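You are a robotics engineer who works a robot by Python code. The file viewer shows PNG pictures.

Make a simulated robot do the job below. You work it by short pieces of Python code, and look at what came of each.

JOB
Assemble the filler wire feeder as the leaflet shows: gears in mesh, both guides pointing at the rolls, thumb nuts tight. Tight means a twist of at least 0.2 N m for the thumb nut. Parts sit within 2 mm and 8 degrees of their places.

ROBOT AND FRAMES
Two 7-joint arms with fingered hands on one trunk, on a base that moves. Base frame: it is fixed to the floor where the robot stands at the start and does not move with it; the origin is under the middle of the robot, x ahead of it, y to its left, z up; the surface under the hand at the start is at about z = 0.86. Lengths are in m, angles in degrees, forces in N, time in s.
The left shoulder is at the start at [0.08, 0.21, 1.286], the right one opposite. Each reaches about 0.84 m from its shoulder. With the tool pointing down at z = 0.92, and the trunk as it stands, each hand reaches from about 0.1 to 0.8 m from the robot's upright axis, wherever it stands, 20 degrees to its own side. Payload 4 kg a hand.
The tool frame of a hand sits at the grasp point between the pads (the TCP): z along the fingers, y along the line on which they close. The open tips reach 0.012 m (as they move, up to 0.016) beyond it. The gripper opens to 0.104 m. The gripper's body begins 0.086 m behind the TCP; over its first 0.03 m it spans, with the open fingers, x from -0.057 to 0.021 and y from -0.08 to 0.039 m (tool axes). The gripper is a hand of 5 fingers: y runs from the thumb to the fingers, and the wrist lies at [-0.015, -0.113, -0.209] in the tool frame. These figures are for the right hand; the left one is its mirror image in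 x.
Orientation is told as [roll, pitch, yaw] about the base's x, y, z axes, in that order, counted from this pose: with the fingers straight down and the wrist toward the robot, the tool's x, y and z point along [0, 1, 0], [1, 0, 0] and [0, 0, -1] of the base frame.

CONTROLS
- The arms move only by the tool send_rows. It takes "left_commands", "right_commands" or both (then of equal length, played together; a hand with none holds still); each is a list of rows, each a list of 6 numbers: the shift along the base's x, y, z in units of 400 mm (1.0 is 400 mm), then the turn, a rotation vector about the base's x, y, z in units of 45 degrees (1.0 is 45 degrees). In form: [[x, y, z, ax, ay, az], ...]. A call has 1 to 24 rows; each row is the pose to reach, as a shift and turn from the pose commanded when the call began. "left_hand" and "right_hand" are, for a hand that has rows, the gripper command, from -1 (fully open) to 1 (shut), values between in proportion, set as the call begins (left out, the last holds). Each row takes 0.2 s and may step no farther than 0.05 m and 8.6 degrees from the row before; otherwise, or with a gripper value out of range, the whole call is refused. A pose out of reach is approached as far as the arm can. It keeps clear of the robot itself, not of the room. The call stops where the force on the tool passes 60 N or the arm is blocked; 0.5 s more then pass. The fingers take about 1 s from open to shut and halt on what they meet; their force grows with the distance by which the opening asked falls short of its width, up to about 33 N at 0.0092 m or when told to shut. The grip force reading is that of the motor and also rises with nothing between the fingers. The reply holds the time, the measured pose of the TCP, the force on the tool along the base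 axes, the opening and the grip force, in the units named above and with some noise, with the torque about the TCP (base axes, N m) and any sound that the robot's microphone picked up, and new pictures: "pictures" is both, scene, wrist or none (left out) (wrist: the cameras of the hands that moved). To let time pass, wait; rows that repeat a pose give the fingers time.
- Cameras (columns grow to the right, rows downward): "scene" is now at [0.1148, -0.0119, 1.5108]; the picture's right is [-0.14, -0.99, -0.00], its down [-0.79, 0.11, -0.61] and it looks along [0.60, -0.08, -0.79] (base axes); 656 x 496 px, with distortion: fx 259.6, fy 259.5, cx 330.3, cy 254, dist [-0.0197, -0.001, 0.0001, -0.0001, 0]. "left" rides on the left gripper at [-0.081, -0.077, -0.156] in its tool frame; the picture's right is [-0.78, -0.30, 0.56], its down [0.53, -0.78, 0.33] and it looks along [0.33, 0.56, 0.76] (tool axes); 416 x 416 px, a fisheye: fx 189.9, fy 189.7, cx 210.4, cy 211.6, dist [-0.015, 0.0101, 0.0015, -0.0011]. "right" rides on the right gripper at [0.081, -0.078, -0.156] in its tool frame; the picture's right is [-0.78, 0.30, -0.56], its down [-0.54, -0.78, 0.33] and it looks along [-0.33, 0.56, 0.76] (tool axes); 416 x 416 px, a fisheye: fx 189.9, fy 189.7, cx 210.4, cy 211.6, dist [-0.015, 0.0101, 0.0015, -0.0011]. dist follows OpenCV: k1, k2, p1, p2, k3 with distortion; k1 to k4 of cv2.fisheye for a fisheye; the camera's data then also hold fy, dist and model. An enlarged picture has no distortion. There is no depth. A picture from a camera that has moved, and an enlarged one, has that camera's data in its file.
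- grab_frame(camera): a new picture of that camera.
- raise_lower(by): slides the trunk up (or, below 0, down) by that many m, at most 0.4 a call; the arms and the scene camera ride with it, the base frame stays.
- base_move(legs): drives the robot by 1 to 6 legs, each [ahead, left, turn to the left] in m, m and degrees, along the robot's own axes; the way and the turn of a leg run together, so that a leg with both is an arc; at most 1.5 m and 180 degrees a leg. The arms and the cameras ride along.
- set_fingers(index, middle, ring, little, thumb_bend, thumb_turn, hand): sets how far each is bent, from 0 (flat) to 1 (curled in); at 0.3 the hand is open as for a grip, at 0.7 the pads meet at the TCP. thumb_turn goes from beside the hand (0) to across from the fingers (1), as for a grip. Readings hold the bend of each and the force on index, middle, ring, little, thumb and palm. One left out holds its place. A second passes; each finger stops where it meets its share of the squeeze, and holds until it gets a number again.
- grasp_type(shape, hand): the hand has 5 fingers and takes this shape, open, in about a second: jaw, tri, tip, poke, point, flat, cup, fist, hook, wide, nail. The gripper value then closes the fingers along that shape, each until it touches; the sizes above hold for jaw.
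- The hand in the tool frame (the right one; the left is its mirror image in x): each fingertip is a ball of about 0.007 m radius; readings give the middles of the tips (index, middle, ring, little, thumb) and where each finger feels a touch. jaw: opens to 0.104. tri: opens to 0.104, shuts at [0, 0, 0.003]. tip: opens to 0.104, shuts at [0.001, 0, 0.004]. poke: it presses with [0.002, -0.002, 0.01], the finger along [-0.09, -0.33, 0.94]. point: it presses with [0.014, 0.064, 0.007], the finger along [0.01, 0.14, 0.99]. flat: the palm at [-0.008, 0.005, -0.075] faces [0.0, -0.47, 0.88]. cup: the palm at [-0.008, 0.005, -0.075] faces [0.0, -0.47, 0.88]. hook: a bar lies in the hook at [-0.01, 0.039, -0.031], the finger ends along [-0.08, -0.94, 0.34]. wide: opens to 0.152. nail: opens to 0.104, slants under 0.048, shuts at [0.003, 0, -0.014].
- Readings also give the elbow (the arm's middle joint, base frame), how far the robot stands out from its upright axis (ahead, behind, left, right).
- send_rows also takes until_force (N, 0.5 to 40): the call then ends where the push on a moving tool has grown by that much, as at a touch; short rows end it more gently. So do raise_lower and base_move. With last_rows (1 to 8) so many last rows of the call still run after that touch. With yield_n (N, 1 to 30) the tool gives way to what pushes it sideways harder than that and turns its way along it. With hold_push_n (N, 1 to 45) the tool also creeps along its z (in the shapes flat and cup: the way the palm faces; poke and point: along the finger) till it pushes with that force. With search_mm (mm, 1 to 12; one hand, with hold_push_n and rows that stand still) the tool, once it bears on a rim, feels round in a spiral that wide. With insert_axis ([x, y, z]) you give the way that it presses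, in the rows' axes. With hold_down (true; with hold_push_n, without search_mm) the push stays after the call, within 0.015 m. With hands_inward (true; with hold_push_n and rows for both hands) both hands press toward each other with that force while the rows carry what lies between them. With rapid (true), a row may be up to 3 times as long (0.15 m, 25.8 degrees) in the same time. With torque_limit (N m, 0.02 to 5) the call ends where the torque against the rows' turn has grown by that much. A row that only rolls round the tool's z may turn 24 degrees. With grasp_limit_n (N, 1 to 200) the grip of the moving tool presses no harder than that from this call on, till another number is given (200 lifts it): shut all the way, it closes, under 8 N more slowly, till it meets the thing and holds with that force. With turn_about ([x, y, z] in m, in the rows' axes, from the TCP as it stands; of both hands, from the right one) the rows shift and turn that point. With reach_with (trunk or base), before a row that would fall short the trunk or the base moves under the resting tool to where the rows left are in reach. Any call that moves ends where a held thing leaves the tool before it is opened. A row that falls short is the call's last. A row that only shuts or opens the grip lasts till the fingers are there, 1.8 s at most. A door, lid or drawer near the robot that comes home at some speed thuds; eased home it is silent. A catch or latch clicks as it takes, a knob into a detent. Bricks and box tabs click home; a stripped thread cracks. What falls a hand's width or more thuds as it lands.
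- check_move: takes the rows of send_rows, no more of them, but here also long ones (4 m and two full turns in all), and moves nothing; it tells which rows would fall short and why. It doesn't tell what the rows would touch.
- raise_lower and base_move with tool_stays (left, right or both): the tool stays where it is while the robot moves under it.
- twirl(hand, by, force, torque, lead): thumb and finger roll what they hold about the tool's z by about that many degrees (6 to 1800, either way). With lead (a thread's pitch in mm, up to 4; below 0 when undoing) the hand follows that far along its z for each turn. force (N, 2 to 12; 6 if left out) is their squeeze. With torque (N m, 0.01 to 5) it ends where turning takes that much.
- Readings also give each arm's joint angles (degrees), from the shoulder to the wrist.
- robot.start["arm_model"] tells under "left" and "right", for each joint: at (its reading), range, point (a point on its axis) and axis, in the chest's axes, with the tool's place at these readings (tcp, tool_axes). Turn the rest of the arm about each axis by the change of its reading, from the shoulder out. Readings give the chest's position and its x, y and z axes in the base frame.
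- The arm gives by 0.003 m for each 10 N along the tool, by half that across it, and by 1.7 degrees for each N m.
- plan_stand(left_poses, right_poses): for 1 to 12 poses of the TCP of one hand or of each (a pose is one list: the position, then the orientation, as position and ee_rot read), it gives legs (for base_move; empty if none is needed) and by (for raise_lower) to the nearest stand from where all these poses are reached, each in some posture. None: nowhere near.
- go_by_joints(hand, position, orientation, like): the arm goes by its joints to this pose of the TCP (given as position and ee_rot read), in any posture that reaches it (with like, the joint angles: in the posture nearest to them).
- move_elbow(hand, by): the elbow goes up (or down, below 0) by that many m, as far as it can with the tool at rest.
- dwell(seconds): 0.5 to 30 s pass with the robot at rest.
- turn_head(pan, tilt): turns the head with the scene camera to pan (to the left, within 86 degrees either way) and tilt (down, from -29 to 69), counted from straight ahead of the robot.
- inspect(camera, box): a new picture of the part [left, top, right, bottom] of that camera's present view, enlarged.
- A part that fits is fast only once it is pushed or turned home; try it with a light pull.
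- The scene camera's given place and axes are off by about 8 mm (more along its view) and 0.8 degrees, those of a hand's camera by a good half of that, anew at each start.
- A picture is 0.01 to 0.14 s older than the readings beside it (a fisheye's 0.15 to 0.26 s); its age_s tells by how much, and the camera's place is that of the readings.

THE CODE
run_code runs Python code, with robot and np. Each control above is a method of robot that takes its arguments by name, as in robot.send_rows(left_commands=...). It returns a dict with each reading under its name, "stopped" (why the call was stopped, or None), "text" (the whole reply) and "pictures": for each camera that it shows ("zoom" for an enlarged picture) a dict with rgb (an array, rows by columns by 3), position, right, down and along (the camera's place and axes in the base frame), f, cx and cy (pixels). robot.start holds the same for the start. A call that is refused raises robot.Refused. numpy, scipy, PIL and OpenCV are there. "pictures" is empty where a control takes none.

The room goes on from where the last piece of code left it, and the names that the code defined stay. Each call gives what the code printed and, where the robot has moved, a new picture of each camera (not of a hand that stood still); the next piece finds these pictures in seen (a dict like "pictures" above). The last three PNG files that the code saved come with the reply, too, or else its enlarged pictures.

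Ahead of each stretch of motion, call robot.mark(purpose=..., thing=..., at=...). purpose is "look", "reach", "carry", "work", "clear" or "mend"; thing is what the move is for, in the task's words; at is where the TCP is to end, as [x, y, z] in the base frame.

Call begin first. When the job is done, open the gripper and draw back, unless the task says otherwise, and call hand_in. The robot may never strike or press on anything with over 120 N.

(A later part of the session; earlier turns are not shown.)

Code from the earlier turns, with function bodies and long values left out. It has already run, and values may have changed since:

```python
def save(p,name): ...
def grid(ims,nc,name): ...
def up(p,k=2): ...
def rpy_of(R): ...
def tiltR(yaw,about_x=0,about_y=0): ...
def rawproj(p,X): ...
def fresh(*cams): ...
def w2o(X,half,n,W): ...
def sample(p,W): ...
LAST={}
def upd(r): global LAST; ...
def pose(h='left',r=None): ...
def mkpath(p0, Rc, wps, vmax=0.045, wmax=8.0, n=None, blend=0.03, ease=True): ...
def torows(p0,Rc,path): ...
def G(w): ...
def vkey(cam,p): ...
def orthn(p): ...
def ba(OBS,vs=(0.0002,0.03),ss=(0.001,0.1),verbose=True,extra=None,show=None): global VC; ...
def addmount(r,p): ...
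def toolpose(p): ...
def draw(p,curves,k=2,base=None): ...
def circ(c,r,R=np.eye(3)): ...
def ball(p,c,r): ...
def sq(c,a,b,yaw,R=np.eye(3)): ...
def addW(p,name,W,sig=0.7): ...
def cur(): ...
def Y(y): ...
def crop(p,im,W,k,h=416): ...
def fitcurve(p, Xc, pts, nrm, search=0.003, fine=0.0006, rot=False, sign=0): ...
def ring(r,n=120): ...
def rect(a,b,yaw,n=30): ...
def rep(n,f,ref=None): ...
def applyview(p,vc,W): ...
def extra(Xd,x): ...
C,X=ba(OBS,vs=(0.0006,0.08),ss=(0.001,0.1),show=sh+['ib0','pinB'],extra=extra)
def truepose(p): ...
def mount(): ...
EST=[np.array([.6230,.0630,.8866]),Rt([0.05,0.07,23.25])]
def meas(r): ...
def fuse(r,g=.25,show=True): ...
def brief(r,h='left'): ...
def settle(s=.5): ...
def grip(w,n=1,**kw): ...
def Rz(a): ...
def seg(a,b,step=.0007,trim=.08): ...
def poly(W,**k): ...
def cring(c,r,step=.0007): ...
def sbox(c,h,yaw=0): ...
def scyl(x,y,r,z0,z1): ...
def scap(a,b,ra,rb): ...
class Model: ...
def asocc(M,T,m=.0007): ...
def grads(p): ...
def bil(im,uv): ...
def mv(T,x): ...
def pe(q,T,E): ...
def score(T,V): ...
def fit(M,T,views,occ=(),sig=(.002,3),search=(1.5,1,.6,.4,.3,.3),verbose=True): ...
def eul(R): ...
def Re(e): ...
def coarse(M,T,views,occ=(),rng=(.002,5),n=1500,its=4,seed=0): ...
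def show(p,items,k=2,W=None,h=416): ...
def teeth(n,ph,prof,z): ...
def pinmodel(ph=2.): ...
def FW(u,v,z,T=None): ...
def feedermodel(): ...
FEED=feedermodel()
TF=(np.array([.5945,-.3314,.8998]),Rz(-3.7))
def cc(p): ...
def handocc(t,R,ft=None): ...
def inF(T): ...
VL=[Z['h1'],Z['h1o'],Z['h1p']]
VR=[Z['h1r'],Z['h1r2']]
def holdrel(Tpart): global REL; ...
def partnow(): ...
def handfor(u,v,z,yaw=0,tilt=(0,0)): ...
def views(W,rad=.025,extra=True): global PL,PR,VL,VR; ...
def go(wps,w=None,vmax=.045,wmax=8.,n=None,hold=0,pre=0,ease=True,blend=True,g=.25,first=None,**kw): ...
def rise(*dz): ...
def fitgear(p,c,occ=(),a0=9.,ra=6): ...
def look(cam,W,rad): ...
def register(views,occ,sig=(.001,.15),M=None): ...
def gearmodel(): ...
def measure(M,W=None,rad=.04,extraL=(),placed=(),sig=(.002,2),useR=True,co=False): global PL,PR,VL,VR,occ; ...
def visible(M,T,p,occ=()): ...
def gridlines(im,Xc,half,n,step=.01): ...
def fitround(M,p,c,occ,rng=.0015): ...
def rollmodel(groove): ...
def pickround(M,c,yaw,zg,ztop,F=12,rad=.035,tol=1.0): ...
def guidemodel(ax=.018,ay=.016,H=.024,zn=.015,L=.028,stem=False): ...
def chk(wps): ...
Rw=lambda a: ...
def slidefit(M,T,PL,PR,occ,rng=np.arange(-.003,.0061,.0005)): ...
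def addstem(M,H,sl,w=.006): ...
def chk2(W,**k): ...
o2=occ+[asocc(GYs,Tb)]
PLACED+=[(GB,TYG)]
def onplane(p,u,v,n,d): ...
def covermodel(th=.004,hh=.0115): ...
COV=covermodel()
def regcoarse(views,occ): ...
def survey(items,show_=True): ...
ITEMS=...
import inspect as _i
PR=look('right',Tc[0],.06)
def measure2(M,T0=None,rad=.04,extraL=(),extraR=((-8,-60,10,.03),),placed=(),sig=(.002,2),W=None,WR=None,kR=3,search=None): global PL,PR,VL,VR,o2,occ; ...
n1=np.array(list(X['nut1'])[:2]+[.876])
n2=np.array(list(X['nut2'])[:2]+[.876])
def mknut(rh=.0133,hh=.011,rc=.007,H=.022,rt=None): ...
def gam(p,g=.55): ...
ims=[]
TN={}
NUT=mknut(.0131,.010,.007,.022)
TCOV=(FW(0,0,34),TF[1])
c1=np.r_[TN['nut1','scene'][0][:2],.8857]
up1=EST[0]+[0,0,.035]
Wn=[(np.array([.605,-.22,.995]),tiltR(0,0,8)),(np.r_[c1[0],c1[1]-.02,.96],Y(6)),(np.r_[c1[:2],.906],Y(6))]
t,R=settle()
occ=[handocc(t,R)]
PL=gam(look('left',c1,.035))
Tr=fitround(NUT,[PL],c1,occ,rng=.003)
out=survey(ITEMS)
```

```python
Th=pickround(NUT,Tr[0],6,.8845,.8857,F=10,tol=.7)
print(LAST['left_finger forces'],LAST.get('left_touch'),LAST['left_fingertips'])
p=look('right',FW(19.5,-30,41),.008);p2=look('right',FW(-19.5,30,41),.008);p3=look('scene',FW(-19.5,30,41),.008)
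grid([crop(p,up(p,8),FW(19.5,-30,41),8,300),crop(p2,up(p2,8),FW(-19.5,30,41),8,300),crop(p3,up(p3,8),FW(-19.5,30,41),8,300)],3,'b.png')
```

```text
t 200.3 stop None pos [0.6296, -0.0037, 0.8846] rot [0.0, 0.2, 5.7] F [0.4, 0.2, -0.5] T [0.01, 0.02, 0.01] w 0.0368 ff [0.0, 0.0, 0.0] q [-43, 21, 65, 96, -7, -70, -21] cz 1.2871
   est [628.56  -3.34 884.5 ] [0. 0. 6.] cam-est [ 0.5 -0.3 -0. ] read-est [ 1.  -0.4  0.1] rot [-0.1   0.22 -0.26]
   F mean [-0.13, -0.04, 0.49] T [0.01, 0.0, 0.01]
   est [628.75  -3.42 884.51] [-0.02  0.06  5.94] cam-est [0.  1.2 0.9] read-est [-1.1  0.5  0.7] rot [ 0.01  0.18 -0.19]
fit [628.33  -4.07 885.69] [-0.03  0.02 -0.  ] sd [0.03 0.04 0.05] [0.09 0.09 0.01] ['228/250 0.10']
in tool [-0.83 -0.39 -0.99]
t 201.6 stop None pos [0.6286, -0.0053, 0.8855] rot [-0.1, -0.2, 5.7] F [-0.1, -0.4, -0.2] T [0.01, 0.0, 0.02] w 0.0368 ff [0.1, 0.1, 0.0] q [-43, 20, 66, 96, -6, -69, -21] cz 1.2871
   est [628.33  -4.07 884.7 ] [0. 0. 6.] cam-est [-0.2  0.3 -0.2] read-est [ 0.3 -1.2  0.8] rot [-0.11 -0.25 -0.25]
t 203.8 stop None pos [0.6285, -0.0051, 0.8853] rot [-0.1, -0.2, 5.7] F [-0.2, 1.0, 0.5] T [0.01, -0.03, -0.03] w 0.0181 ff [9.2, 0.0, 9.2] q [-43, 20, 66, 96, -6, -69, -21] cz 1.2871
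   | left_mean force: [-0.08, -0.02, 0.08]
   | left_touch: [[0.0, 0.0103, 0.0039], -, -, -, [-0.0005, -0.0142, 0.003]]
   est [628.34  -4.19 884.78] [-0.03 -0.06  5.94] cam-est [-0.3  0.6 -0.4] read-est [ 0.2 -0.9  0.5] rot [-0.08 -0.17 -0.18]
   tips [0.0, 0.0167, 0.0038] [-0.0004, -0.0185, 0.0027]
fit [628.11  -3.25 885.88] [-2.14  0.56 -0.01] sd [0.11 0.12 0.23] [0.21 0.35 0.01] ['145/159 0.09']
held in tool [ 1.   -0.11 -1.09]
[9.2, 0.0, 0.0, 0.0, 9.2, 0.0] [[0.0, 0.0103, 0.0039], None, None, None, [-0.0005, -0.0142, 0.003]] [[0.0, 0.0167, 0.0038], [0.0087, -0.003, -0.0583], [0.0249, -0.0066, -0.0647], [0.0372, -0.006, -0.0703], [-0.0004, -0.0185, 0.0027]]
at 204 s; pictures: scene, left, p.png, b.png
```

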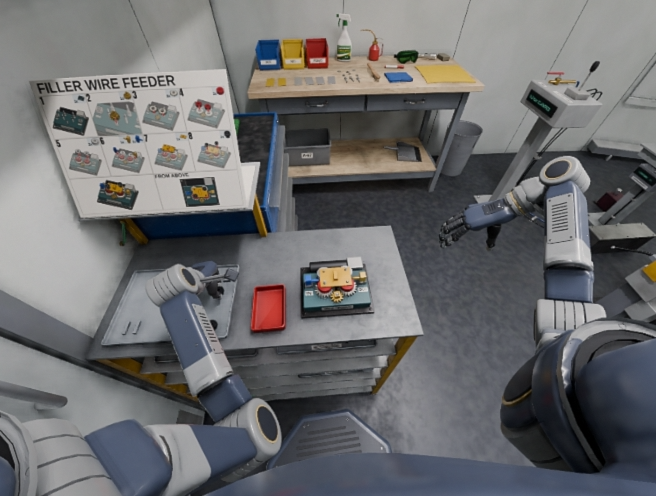

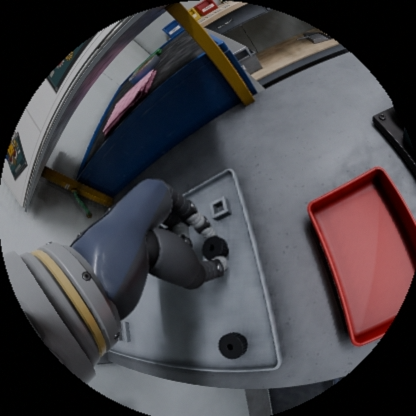

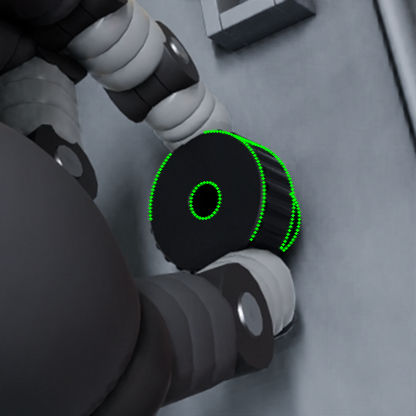

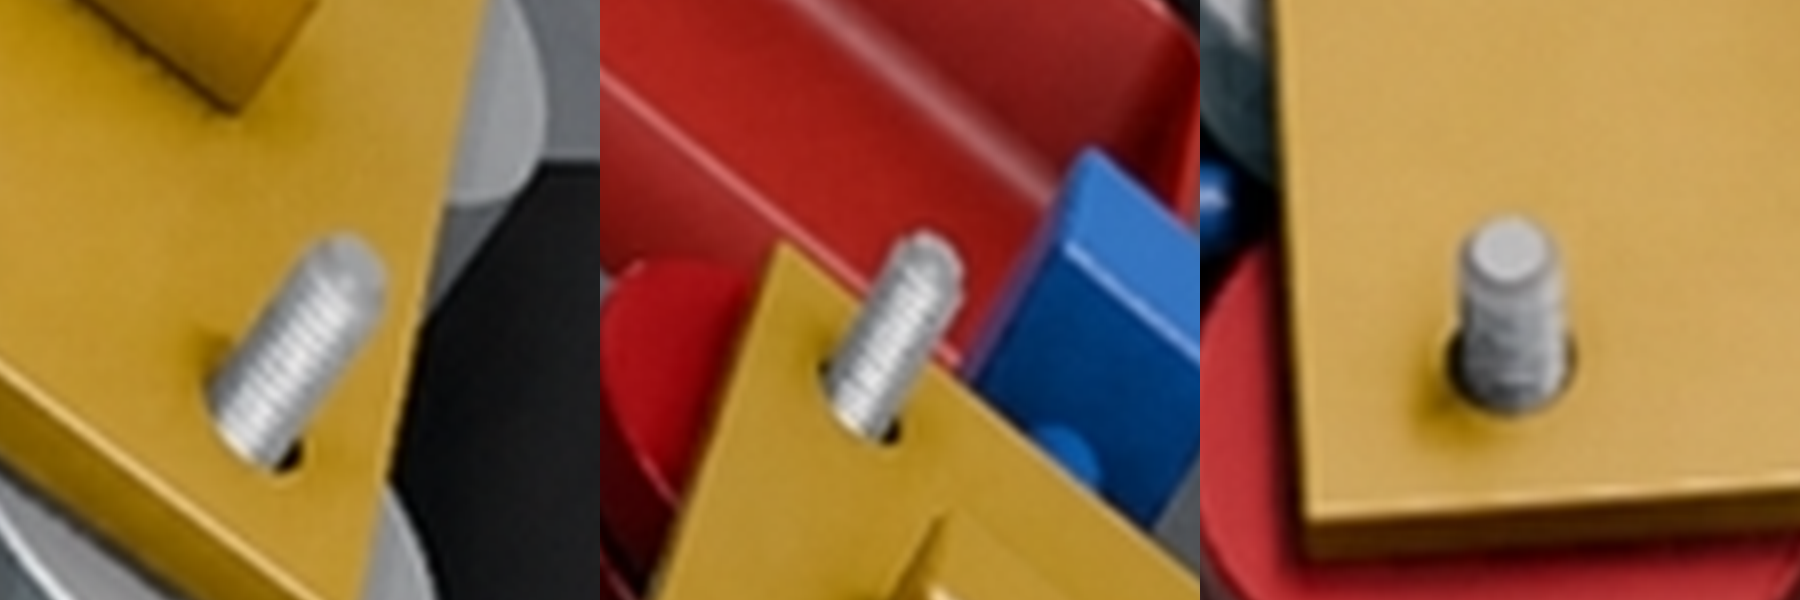

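```python
def nutpose(u,v,ztop,yaw):
    # hand upright; nut's collar end over (u,v)
    Rh=Y(yaw);b=REL[0]+REL[1]@[0,0,-.022];pb=FW(u,v,ztop-22)
    return (pb-Rh@b,Rh)
H=nutpose(-19.5,30,72.5,6);print(H[0])
robot.mark(purpose='carry',thing='thumb nut',at=nutpose(-19.5,30,66,6)[0].round(4).tolist())
p0=EST[0].copy()
Wc=[(p0+[0,-.01,.06],Y(6)),(np.array([.60,-.16,.995]),Y(6)),(H[0]+[0,.015,.025],Y(6)),H]
r=go(Wc,vmax=.04,first=rise(.004,.014))
t,R=settle();fresh('left')
XL=[(-30,-70,10,.05),(20,-70,20,.05),(-25,40,10,.05)];XR=[(-8,-60,10,.03),(-40,-10,15,.03)]
def measnut(u,v,T0=None,sig=(.002,[3,3,.01])):
    global VL,VR,PL,PR,occ,o2,COVf
    Tp=partnow() if T0 is None else T0;t,R=EST;W=Tp[0]-[0,0,.011]
    PL=gam(look('left',W,.035),.7);PR=gam(look('right',W,.03),.7)
    oh=[handocc(t,R)];occ=oh+[asocc(*a) for a in PLACED];o2=occ+[asocc(NUT,Tp,.003)]
    VL=[PL]+[look('left',FW(*a[:3]),a[3]) for a in XL];VR=[PR]+[look('right',FW(*a[:3]),a[3]) for a in XR]
    Rf,tf=register(VL,o2);print('   left cam fix at part',((Rf@Tp[0]+tf-Tp[0])*1e3).round(2));regcoarse(VR,o2)
    T0=(Rf@Tp[0]+tf,Rf@Tp[1])
    Ta=fit(NUT,T0,[PL],occ,sig=sig);print('left only',inF(Ta))
    Tb=fit(NUT,Ta,[PL,PR],occ,sig=sig);print('both',inF(Tb),'predicted',inF(Tp))
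    for nm,T in (('left',Ta),('both',Tb)): print('  collar end',nm,inF((T[0]+T[1]@[0,0,-.022],T[1]))[0])
    print('  TCP in feeder',inF((Rf@t+tf,np.eye(3)))[0])
    oc=oh+[asocc(NUT,Tb,.001)]
    it=[(NUT,Tb,occ,(0,255,0)),(FEED,TF,o2,(255,0,0)),(COV,TCOV,oc,(0,200,255))]
    grid([show(PL,it),show(PR,it,5,W-[0,0,.005])],2,'a.png')
    return Tb
TCOV=out['cover'];PLACED[-1]=(COV,TCOV);ITEMS['cover']=(COV,TCOV)
Tb=measnut(-19.5,30)
```

```text
[ 0.57744319 -0.30038229  0.97119833]
t 206.8 stop None pos [0.5788, -0.2997, 0.9717] rot [0.1, -0.3, 6.3] F [0.1, 0.0, 0.3] T [0.02, 0.0, 0.0] w 0.0181 ff [9.1, 0.1, 9.1] q [-77, 34, 47, 95, -44, -83, 26] cz 1.287
   | left_touch: [[0.0005, 0.0115, 0.0039], -, -, -, [-0.0008, -0.0137, 0.0025]]
   est [ 577.44 -300.38  971.2 ] [0. 0. 6.] cam-est [ 0.6  0.9 -1.1] read-est [1.4 0.7 0.5] rot [ 0.04 -0.18  0.26]
   F mean [0.09, -0.22, -0.5] T [-0.01, -0.01, 0.03]
   est [ 577.69 -300.19  971.12] [ 0.   -0.05  6.06] cam-est [ 0.4  0.9 -0.9] read-est [1.2 0.7 0.8] rot [ 0.   -0.08  0.13]
fit [ 593.65 -332.29  900.96] [ 0.06  0.09 -3.89] sd [0.07 0.03 0.19] [0.09 0.12 0.04] ['13/13 0.06', '232/233 0.21', '265/267 0.17', '38/39 0.10']
   left cam fix at part [ 0.63  0.92 -1.22]
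fit [ 594.13 -333.06  901.02] [ 0.19  0.01 -3.69] sd [0.08 0.37 0.25] [0.09 0.1  0.05] ['125/125 0.19', '340/360 0.17', '332/360 0.22']
fit [ 578.22 -298.57  971.63] [-1.77  1.39  0.39] sd [0.15 0.17 0.34] [0.22 0.37 0.01] ['151/157 0.09']
left only (array([-18.36,  31.71,  71.83]), array([-1.77,  1.39,  4.09]))
fit [ 578.06 -298.83  972.18] [-0.53  1.72  0.42] sd [0.04 0.05 0.06] [0.18 0.26 0.01] ['147/156 0.09', '206/211 0.26']
both (array([-18.51,  31.44,  72.38]), array([-0.53,  1.72,  4.12])) predicted (array([-18.89,  31.24,  72.39]), array([-2.09,  0.6 ,  3.89]))
  collar end left [-18.85  30.99  49.84]
  collar end both [-19.15  31.19  50.39]
  TCP in feeder [-18.03  31.23  70.09]
at 207 s; pictures: scene, left, a.png
```

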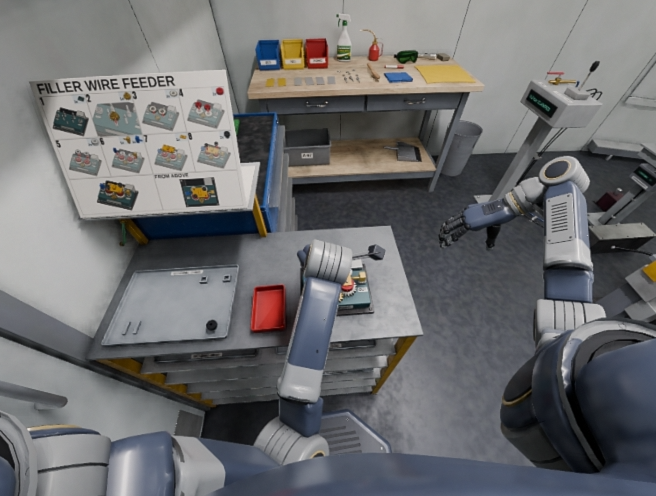

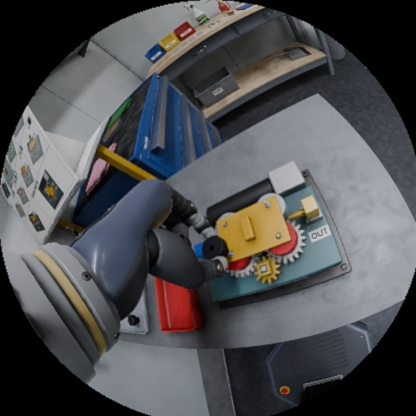

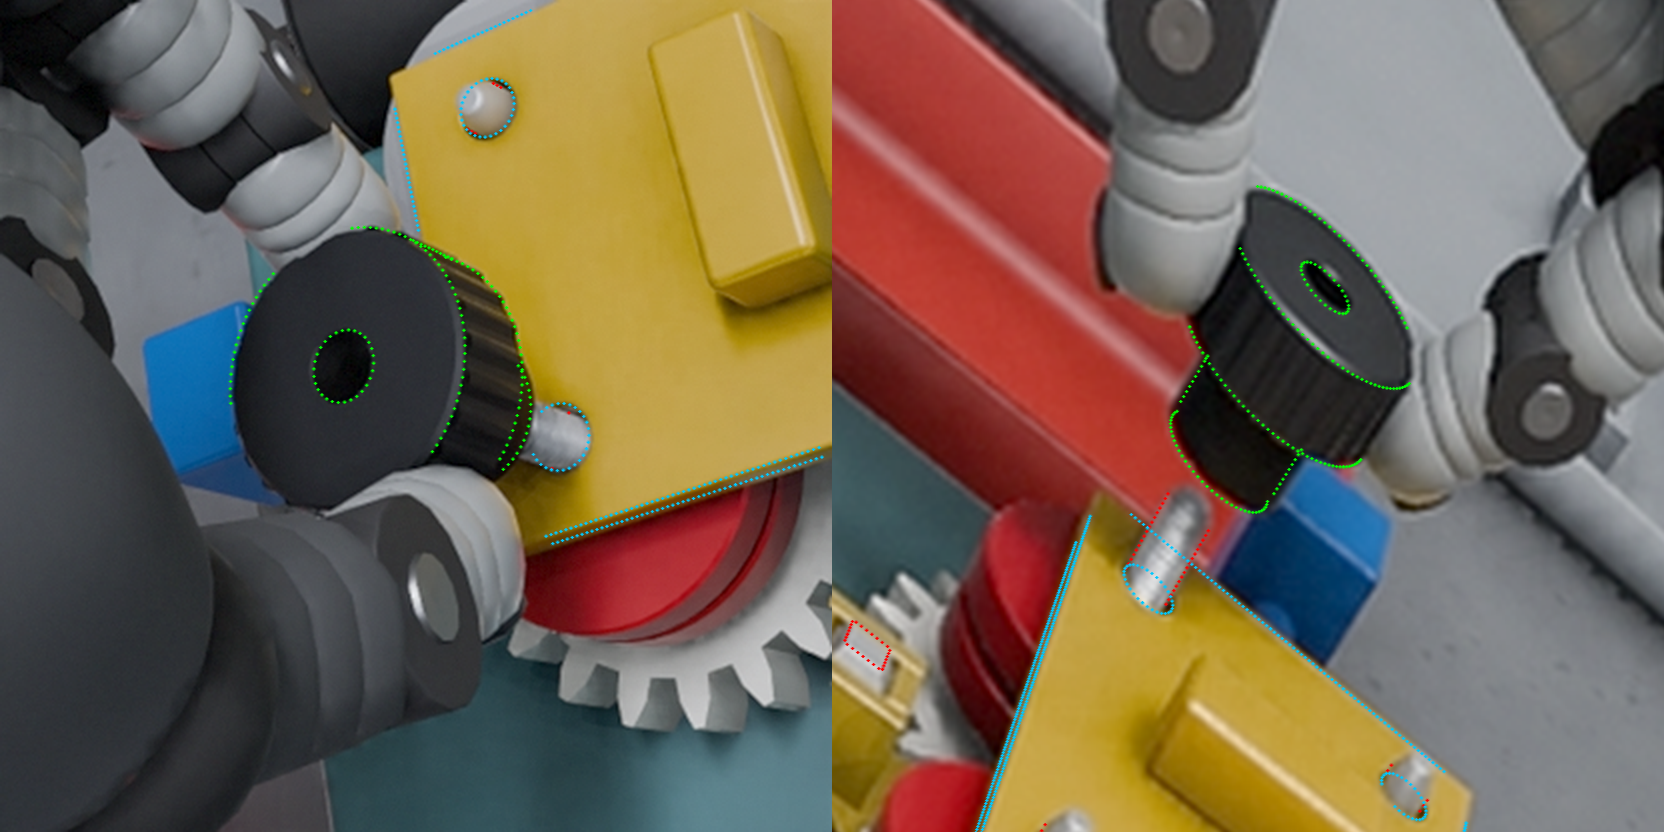

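```python
d=TF[1]@np.array([-.65,-1.15,0])*1e-3
p1=EST[0]+d;z0=EST[0][2];zn0=72.2
r=go([(p1+[0,0,-.0155],Y(6))],first=[(p1+[0,0,-.002],Y(6))],n=6,ease=False,until_force=3)
print(r['left_finger forces'],r.get('left_touch'))
t,R=settle();fresh('left');print('nut top about',zn0+(t[2]-z0)*1e3)
Tb=measnut(-19.5,30,T0=(FW(-19.5,30,zn0+(t[2]-z0)*1e3),np.eye(3)))
```

```text
t 209.5 stop stopped in row 7 (left hand): the force on the tool changed by as much as was asked; the commanded pose now lies on the row's line, as far along as the tool got pos [0.5769, -0.3011, 0.9587] rot [0.1, -0.3, 6.2] F [0.6, -0.5, -0.3] T [-0.04, -0.04, 0.0] w 0.0181 ff [9.7, 0.0, 9.3] q [-78, 32, 47, 94, -43, -82, 28] cz 1.2869
   | left_touch: [[0.0001, 0.0102, 0.0044], -, -, -, [0.0003, -0.0143, 0.0031]]
   | stopped in row 7 (left hand): the force on the tool changed by as much as was asked; the commanded pose now lies on the row's line, as far along as the tool got
   est [ 577.16 -301.09  955.61] [0. 0. 6.] cam-est [-0.7  0.2  3.3] read-est [-0.3 -0.   3.1] rot [ 0.08 -0.23  0.26]
[9.7, 0.0, 0.0, 0.0, 9.3, 0.1] [[0.0001, 0.0102, 0.0044], None, None, None, [0.0003, -0.0143, 0.0031]]
   F mean [-0.11, -0.79, 0.28] T [0.0, -0.07, -0.02]
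   est [ 576.66 -300.97  958.83] [ 0.06 -0.24  6.26] cam-est [-0.2  0.1  0.1] read-est [ 0.2 -0.1 -0. ] rot [-0.   -0.01  0.  ]
nut top about 59.93132993677282
fit [ 593.75 -331.82  901.57] [-0.02  0.18 -3.81] sd [0.07 0.03 0.18] [0.09 0.12 0.04] ['8/8 0.03', '233/233 0.20', '261/267 0.14', '64/78 0.13']
   left cam fix at part [ 0.5   0.37 -1.82]
fit [ 594.18 -332.15  900.57] [ 0.03 -0.02 -3.67] sd [0.1  0.36 0.26] [0.09 0.11 0.06] ['170/174 0.19', '301/306 0.19', '287/306 0.22']
fit [ 577.01 -300.03  958.31] [-1.21 -0.68  0.12] sd [0.14 0.16 0.31] [0.19 0.28 0.01] ['153/161 0.08']
left only (array([-19.48,  30.17,  58.51]), array([-1.21, -0.68,  3.82]))
fit [ 576.88 -300.24  958.89] [ 0.08 -0.73  0.1 ] sd [0.04 0.05 0.06] [0.17 0.26 0.01] ['146/158 0.08', '208/212 0.23']
both (array([-19.59,  29.96,  59.09]), array([ 0.08, -0.73,  3.8 ])) predicted (array([-19.5 ,  30.  ,  59.93]), array([0. , 0. , 3.7]))
  collar end left [-19.19  29.73  36.52]
  collar end both [-19.31  30.01  37.09]
  TCP in feeder [-19.28  29.62  57.22]
at 210 s; pictures: scene, left, a.png
```

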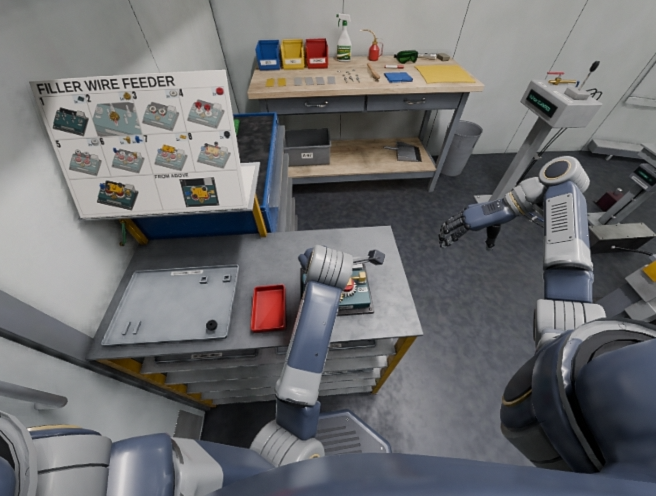

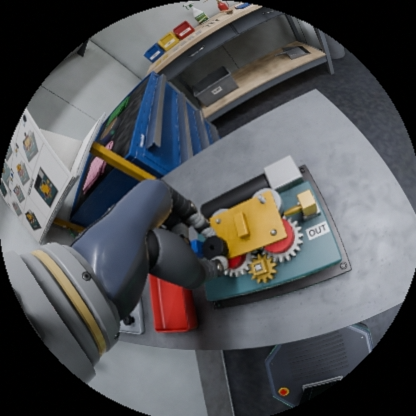

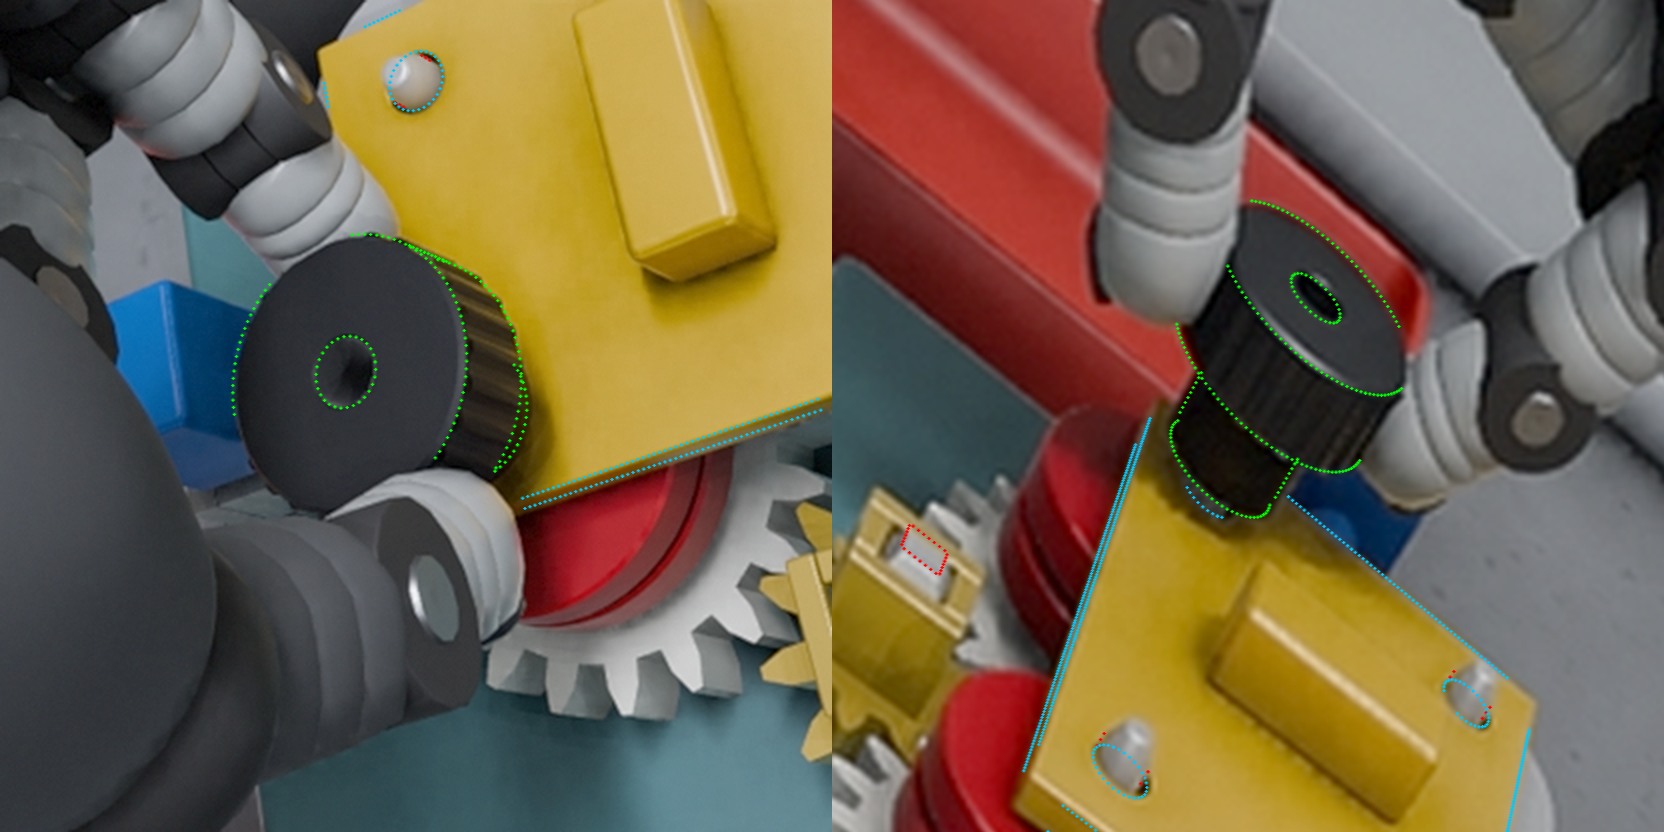

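```python
robot.mark(purpose='work',thing='thumb nut',at=(EST[0]-[0,0,.003]).round(4).tolist())
def tw(**kw):
    r=upd(robot.twirl(hand='left',**kw));print('\n'.join(l for l in r['text'].split('\n') if not l.startswith(('right_','chest','stands','robot x','trunk','head'))))
    m,Rm,a,b=meas(r) if r.get('pictures') else (np.array(r['left_position']),None,None,None)
    return r
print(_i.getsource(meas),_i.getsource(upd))
r=tw(by=360,lead=1,torque=.3,force=6)
```

```text
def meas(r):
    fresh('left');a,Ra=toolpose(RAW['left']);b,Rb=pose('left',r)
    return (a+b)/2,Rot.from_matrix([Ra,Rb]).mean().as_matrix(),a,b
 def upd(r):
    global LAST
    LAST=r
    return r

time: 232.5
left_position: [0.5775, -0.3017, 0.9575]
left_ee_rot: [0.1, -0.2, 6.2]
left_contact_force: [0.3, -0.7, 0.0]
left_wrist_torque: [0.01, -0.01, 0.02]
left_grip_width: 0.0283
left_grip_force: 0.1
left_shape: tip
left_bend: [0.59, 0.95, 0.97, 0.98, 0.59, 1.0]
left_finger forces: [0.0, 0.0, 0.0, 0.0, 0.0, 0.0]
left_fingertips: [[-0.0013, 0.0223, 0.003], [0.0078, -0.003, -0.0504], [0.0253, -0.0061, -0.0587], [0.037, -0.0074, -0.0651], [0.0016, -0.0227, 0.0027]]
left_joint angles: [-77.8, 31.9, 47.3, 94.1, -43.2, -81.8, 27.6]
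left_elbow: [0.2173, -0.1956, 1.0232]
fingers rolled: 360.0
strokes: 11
at 232 s; pictures: scene, left
```

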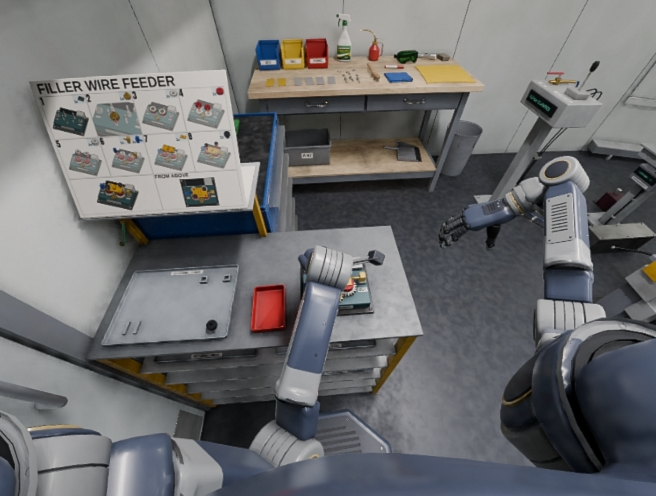

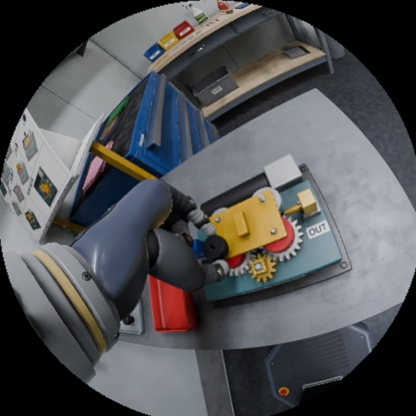

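```python
PR0=PR;Tb0=Tb
EST[0]=EST[0]-[0,0,.001]
fresh('left','right','scene')
Tb=measnut(-19.5,30,T0=(FW(-19.5,30,58),np.eye(3)))
def sideview(u,v):
    fresh('right');W=FW(u,v,44);p=gam(look('right',W,.02),.5);return crop(p,up(p,5),W,5,300)
W=FW(-19.5,30,44)
def rawcrop(p,W,k=5,h=300):
    q=dict(p);q.pop('fix',None);return crop(q,up(gam(q,.7),k),W,k,h)
grid([rawcrop(PR0,W),rawcrop(PR,W)],2,'b.png')
```

```text
fit [ 594.23 -332.46  901.87] [-0.03  0.07 -3.79] sd [0.08 0.03 0.2 ] [0.09 0.12 0.05] ['8/8 0.14', '233/235 0.16', '267/269 0.15', '67/74 0.21']
   left cam fix at part [ 0.15  1.01 -2.08]
fit [ 594.37 -332.47  900.41] [-0.11 -0.02 -3.77] sd [0.1  0.37 0.26] [0.09 0.11 0.06] ['165/173 0.19', '296/306 0.19', '289/306 0.18']
fit [ 576.24 -301.29  959.23] [-0.7   0.46  0.09] sd [0.1  0.13 0.24] [0.2  0.22 0.01] ['224/230 0.09']
left only (array([-20.16,  28.87,  59.43]), array([-0.7 ,  0.46,  3.79]))
fit [ 576.85 -300.54  957.69] [-1.43 -0.4   0.09] sd [0.04 0.05 0.07] [0.16 0.17 0.01] ['227/236 0.09', '272/290 0.25']
both (array([-19.6 ,  29.65,  57.89]), array([-1.43, -0.4 ,  3.79])) predicted (array([-19.5,  30. ,  58. ]), array([0. , 0. , 3.7]))
  collar end left [-20.32  28.58  37.44]
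  collar end both [-19.41  29.12  35.9 ]
  TCP in feeder [-19.68  30.23  55.96]
at 232 s; pictures: a.png, b.png
```

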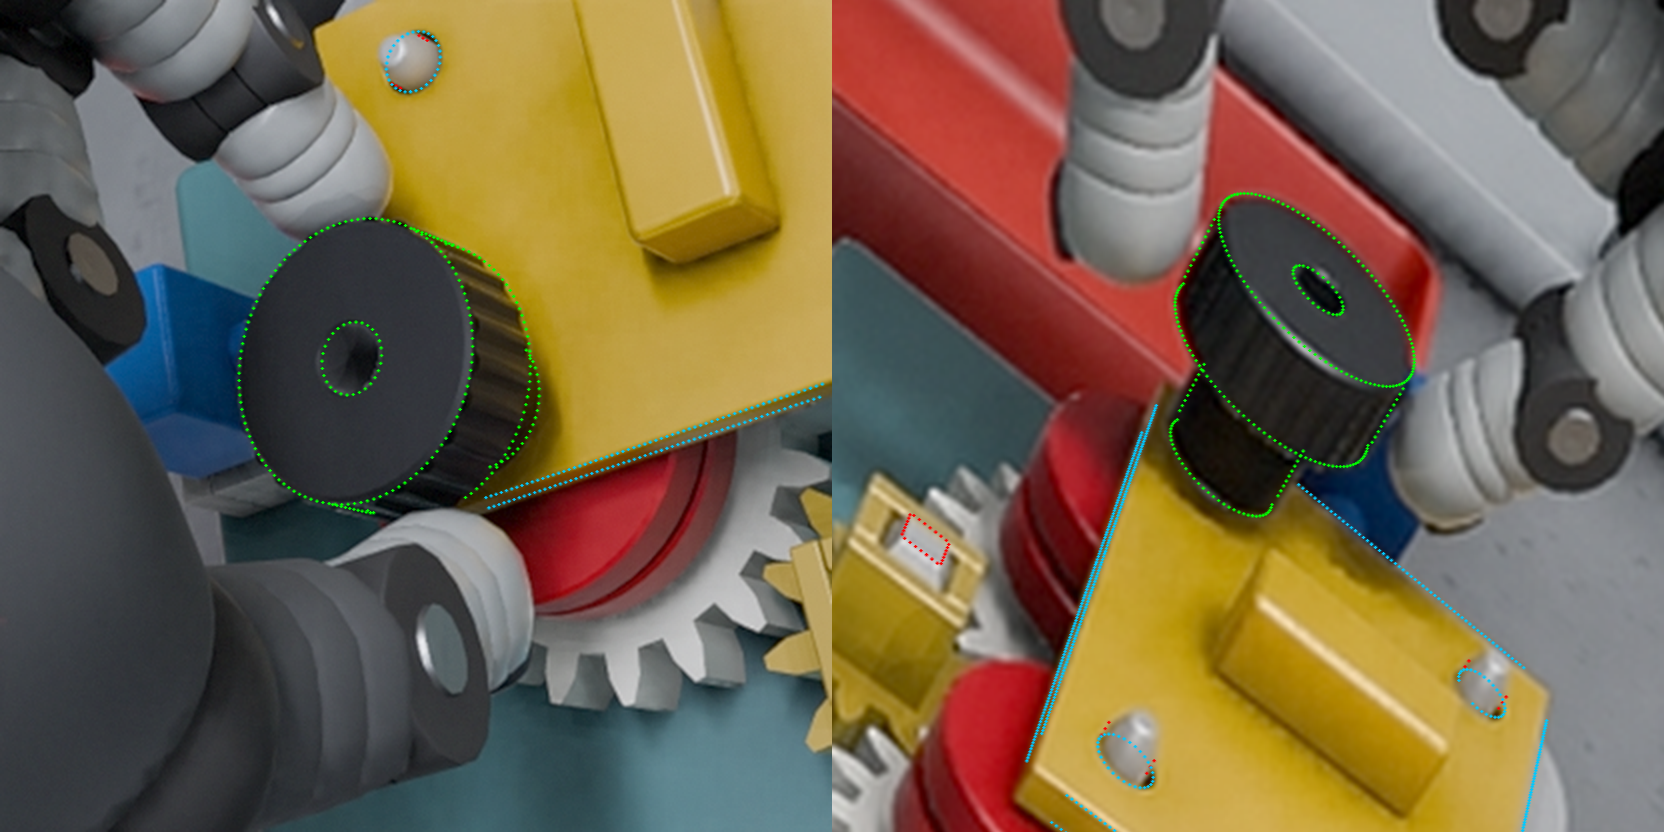

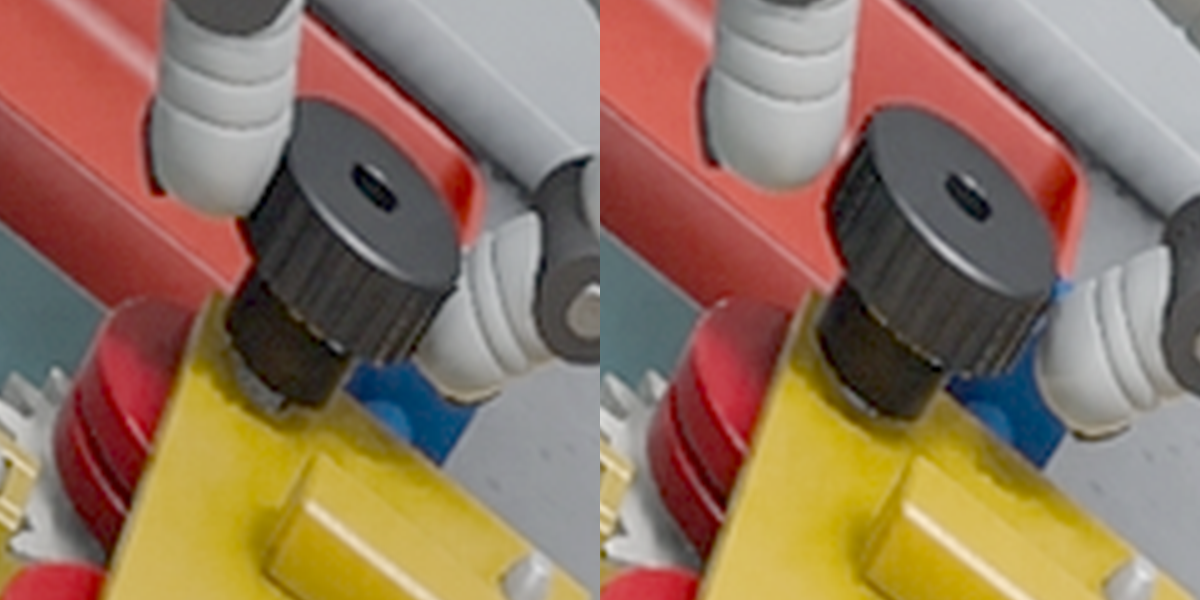

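```python
PR0=PR
r=tw(by=1000,lead=1,torque=.3,force=6)
print(r['stopped'])
fresh('right');PR=gam(look('right',FW(-19.5,30,46),.03),.7)
grid([rawcrop(PR0,W),rawcrop(PR,W)],2,'b.png')
```

```text
time: 293.4
left_position: [0.5723, -0.3022, 0.9573]
left_ee_rot: [-0.3, 0.1, -81.2]
left_contact_force: [0.3, 0.6, 0.8]
left_mean force: [-2.34, -0.75, -0.28]
left_wrist_torque: [0.01, -0.01, 0.0]
left_grip_width: 0.0306
left_grip_force: 0.1
left_shape: tip
left_bend: [0.58, 0.93, 0.95, 0.96, 0.58, 1.0]
left_finger forces: [0.0, 0.0, 0.1, 0.0, 0.0, 0.1]
left_fingertips: [[0.0003, 0.0223, 0.004], [0.0088, -0.0039, -0.0481], [0.0254, -0.0068, -0.0559], [0.0358, -0.0079, -0.0617], [-0.0007, -0.0224, 0.0025]]
left_joint angles: [-36.9, 31.8, 23.4, 86.1, 21.7, -98.9, -59.5]
left_elbow: [0.3056, -0.142, 1.0206]
fingers rolled: 1000.0
strokes: 26
None
at 293 s; pictures: scene, left, b.png
```

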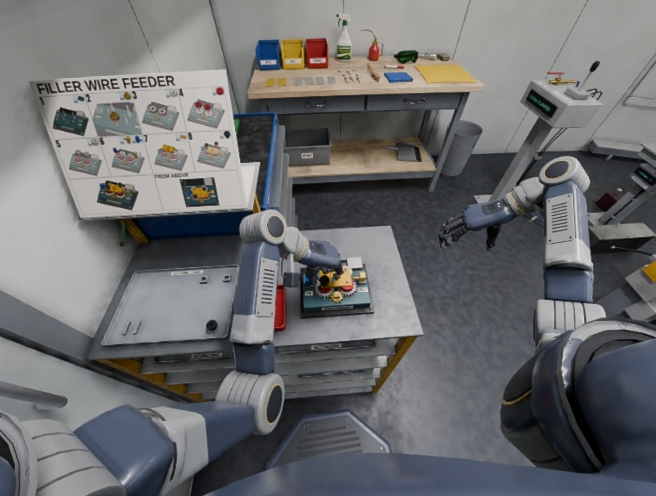

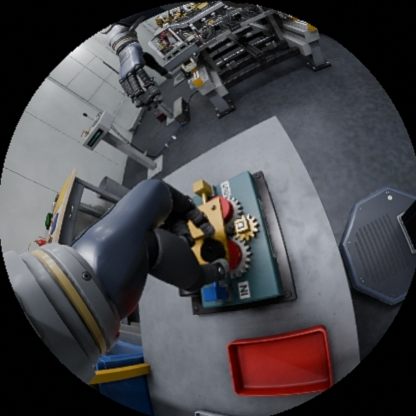

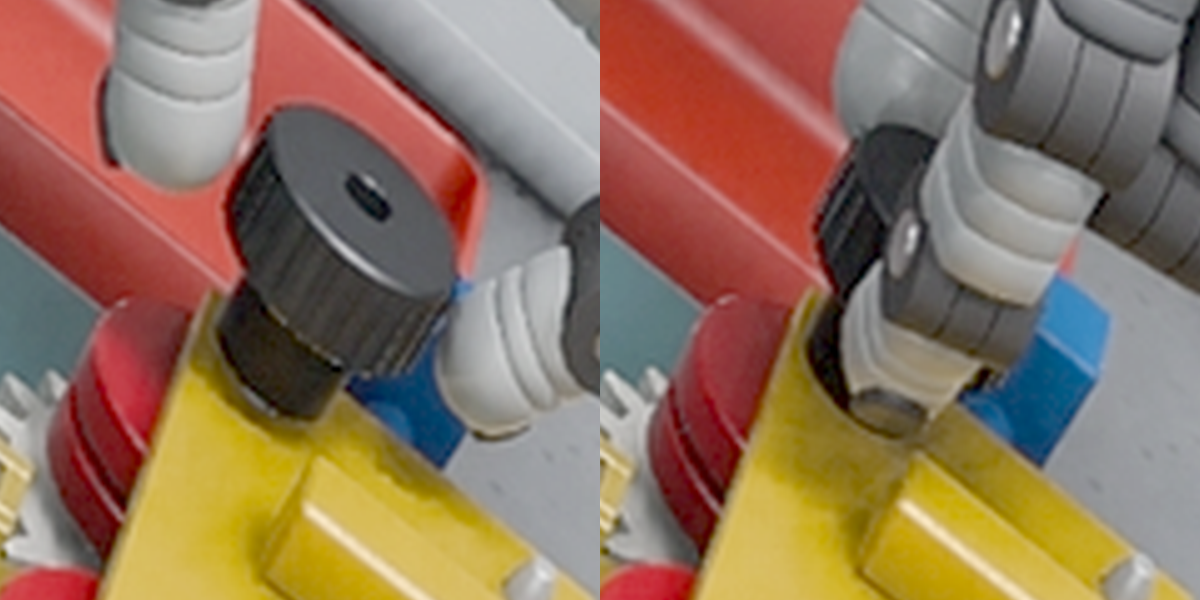

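```python
print(r['text'][-900:]);print([k for k in r if not k.startswith('right')])
m,Rm,a,b=meas(r);print(a,b,rpy_of(Rm))
EST[0],EST[1]=m.copy(),Rm
fresh('left','right','scene')
XL0=XL;XL=[(-30,-70,10,.05),(-40,0,10,.05),(-30,65,10,.05)]
Tb=measnut(-19.5,30,T0=(FW(-19.5,30,56),np.eye(3)))
ps=look('scene',FW(-10,20,40),.07);save(show(ps,[],2,FW(-10,20,40)),'b.png')
```

```text
-0.6799, 1.0006]
right_ee_rot: [0.2, -0.2, 74.8]
right_contact_force: [-0.1, 0.1, -1.2]
right_mean force: [0.11, 0.01, 0.09]
right_wrist_torque: [0.02, 0.02, 0.0]
right_grip_width: 0.1034
right_grip_force: 0.1
right_shape: jaw
right_bend: [0.3, 0.3, 0.3, 0.3, 0.3, 0.97]
right_finger forces: [0.0, 0.0, 0.0, 0.0, 0.1, 0.0]
right_fingertips: [[0.0057, 0.058, 0.0033], [-0.0109, 0.0589, 0.0041], [-0.0282, 0.0592, 0.0006], [-0.0431, 0.057, -0.0195], [0.0004, -0.0592, 0.0011]]
right_joint angles: [56.9, 57.1, -36.3, 57.8, 70.2, -109.2, -88.0]
right_elbow: [0.3217, -0.6743, 1.1095]
trunk travel left (down, up): [-0.662, 0.178]
robot x, y, heading: [0.118, -0.2577, -0.1]
stands out: [0.547, 0.27, 0.298, 0.59]
chest position: [0.1215, -0.2602, 1.2869]
chest axes: [[1.0, -0.0013, -0.0025], [0.0013, 1.0, 0.0015], [0.0025, -0.0015, 1.0]]
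head pan, tilt: [-7.9, 52.3]
fingers rolled: 1000.0
strokes: 26
['stopped', 'text', 'time', 'left_position', 'left_ee_rot', 'left_contact_force', 'left_mean force', 'left_wrist_torque', 'left_grip_width', 'left_grip_force', 'left_shape', 'left_bend', 'left_finger forces', 'left_fingertips', 'left_joint angles', 'left_elbow', 'trunk travel left (down, up)', 'robot x, y, heading', 'stands out', 'chest position', 'chest axes', 'head pan, tilt', 'fingers rolled', 'strokes', 'pictures']
[ 0.573482   -0.30148254  0.95628022] [ 0.5723 -0.3022  0.9573] [ -0.21147935   0.10446365 -81.16266999]
fit [ 595.64 -332.03  900.49] [ 0.    0.15 -3.74] sd [0.04 0.04 0.09] [0.05 0.09 0.03] ['75/88 0.09', '174/193 0.10', '104/120 0.09', '171/205 0.15']
   left cam fix at part [-1.3   0.63 -0.74]
fit [ 594.12 -332.77  900.78] [ 0.04 -0.07 -3.65] sd [0.1  0.37 0.26] [0.09 0.11 0.06] ['190/194 0.25', '300/325 0.19', '279/325 0.22']
fit [ 576.97 -300.14  955.49] [0.74 0.93 0.04] sd [0.18 0.14 0.33] [0.32 0.22 0.01] ['166/172 0.08']
left only (array([-19.51,  30.07,  55.69]), array([0.74, 0.93, 3.74]))
fit [ 577.29 -300.36  954.93] [0.48 0.89 0.04] sd [0.05 0.04 0.07] [0.31 0.25 0.01] ['146/154 0.08', '93/102 0.20']
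both (array([-19.18,  29.86,  55.13]), array([0.48, 0.89, 3.74])) predicted (array([-19.5,  30. ,  56. ]), array([0. , 0. , 3.7]))
  collar end left [-19.88  30.32  33.69]
  collar end both [-19.53  30.02  33.14]
  TCP in feeder [-24.81  28.65  56.24]
at 293 s; pictures: a.png, b.png
```

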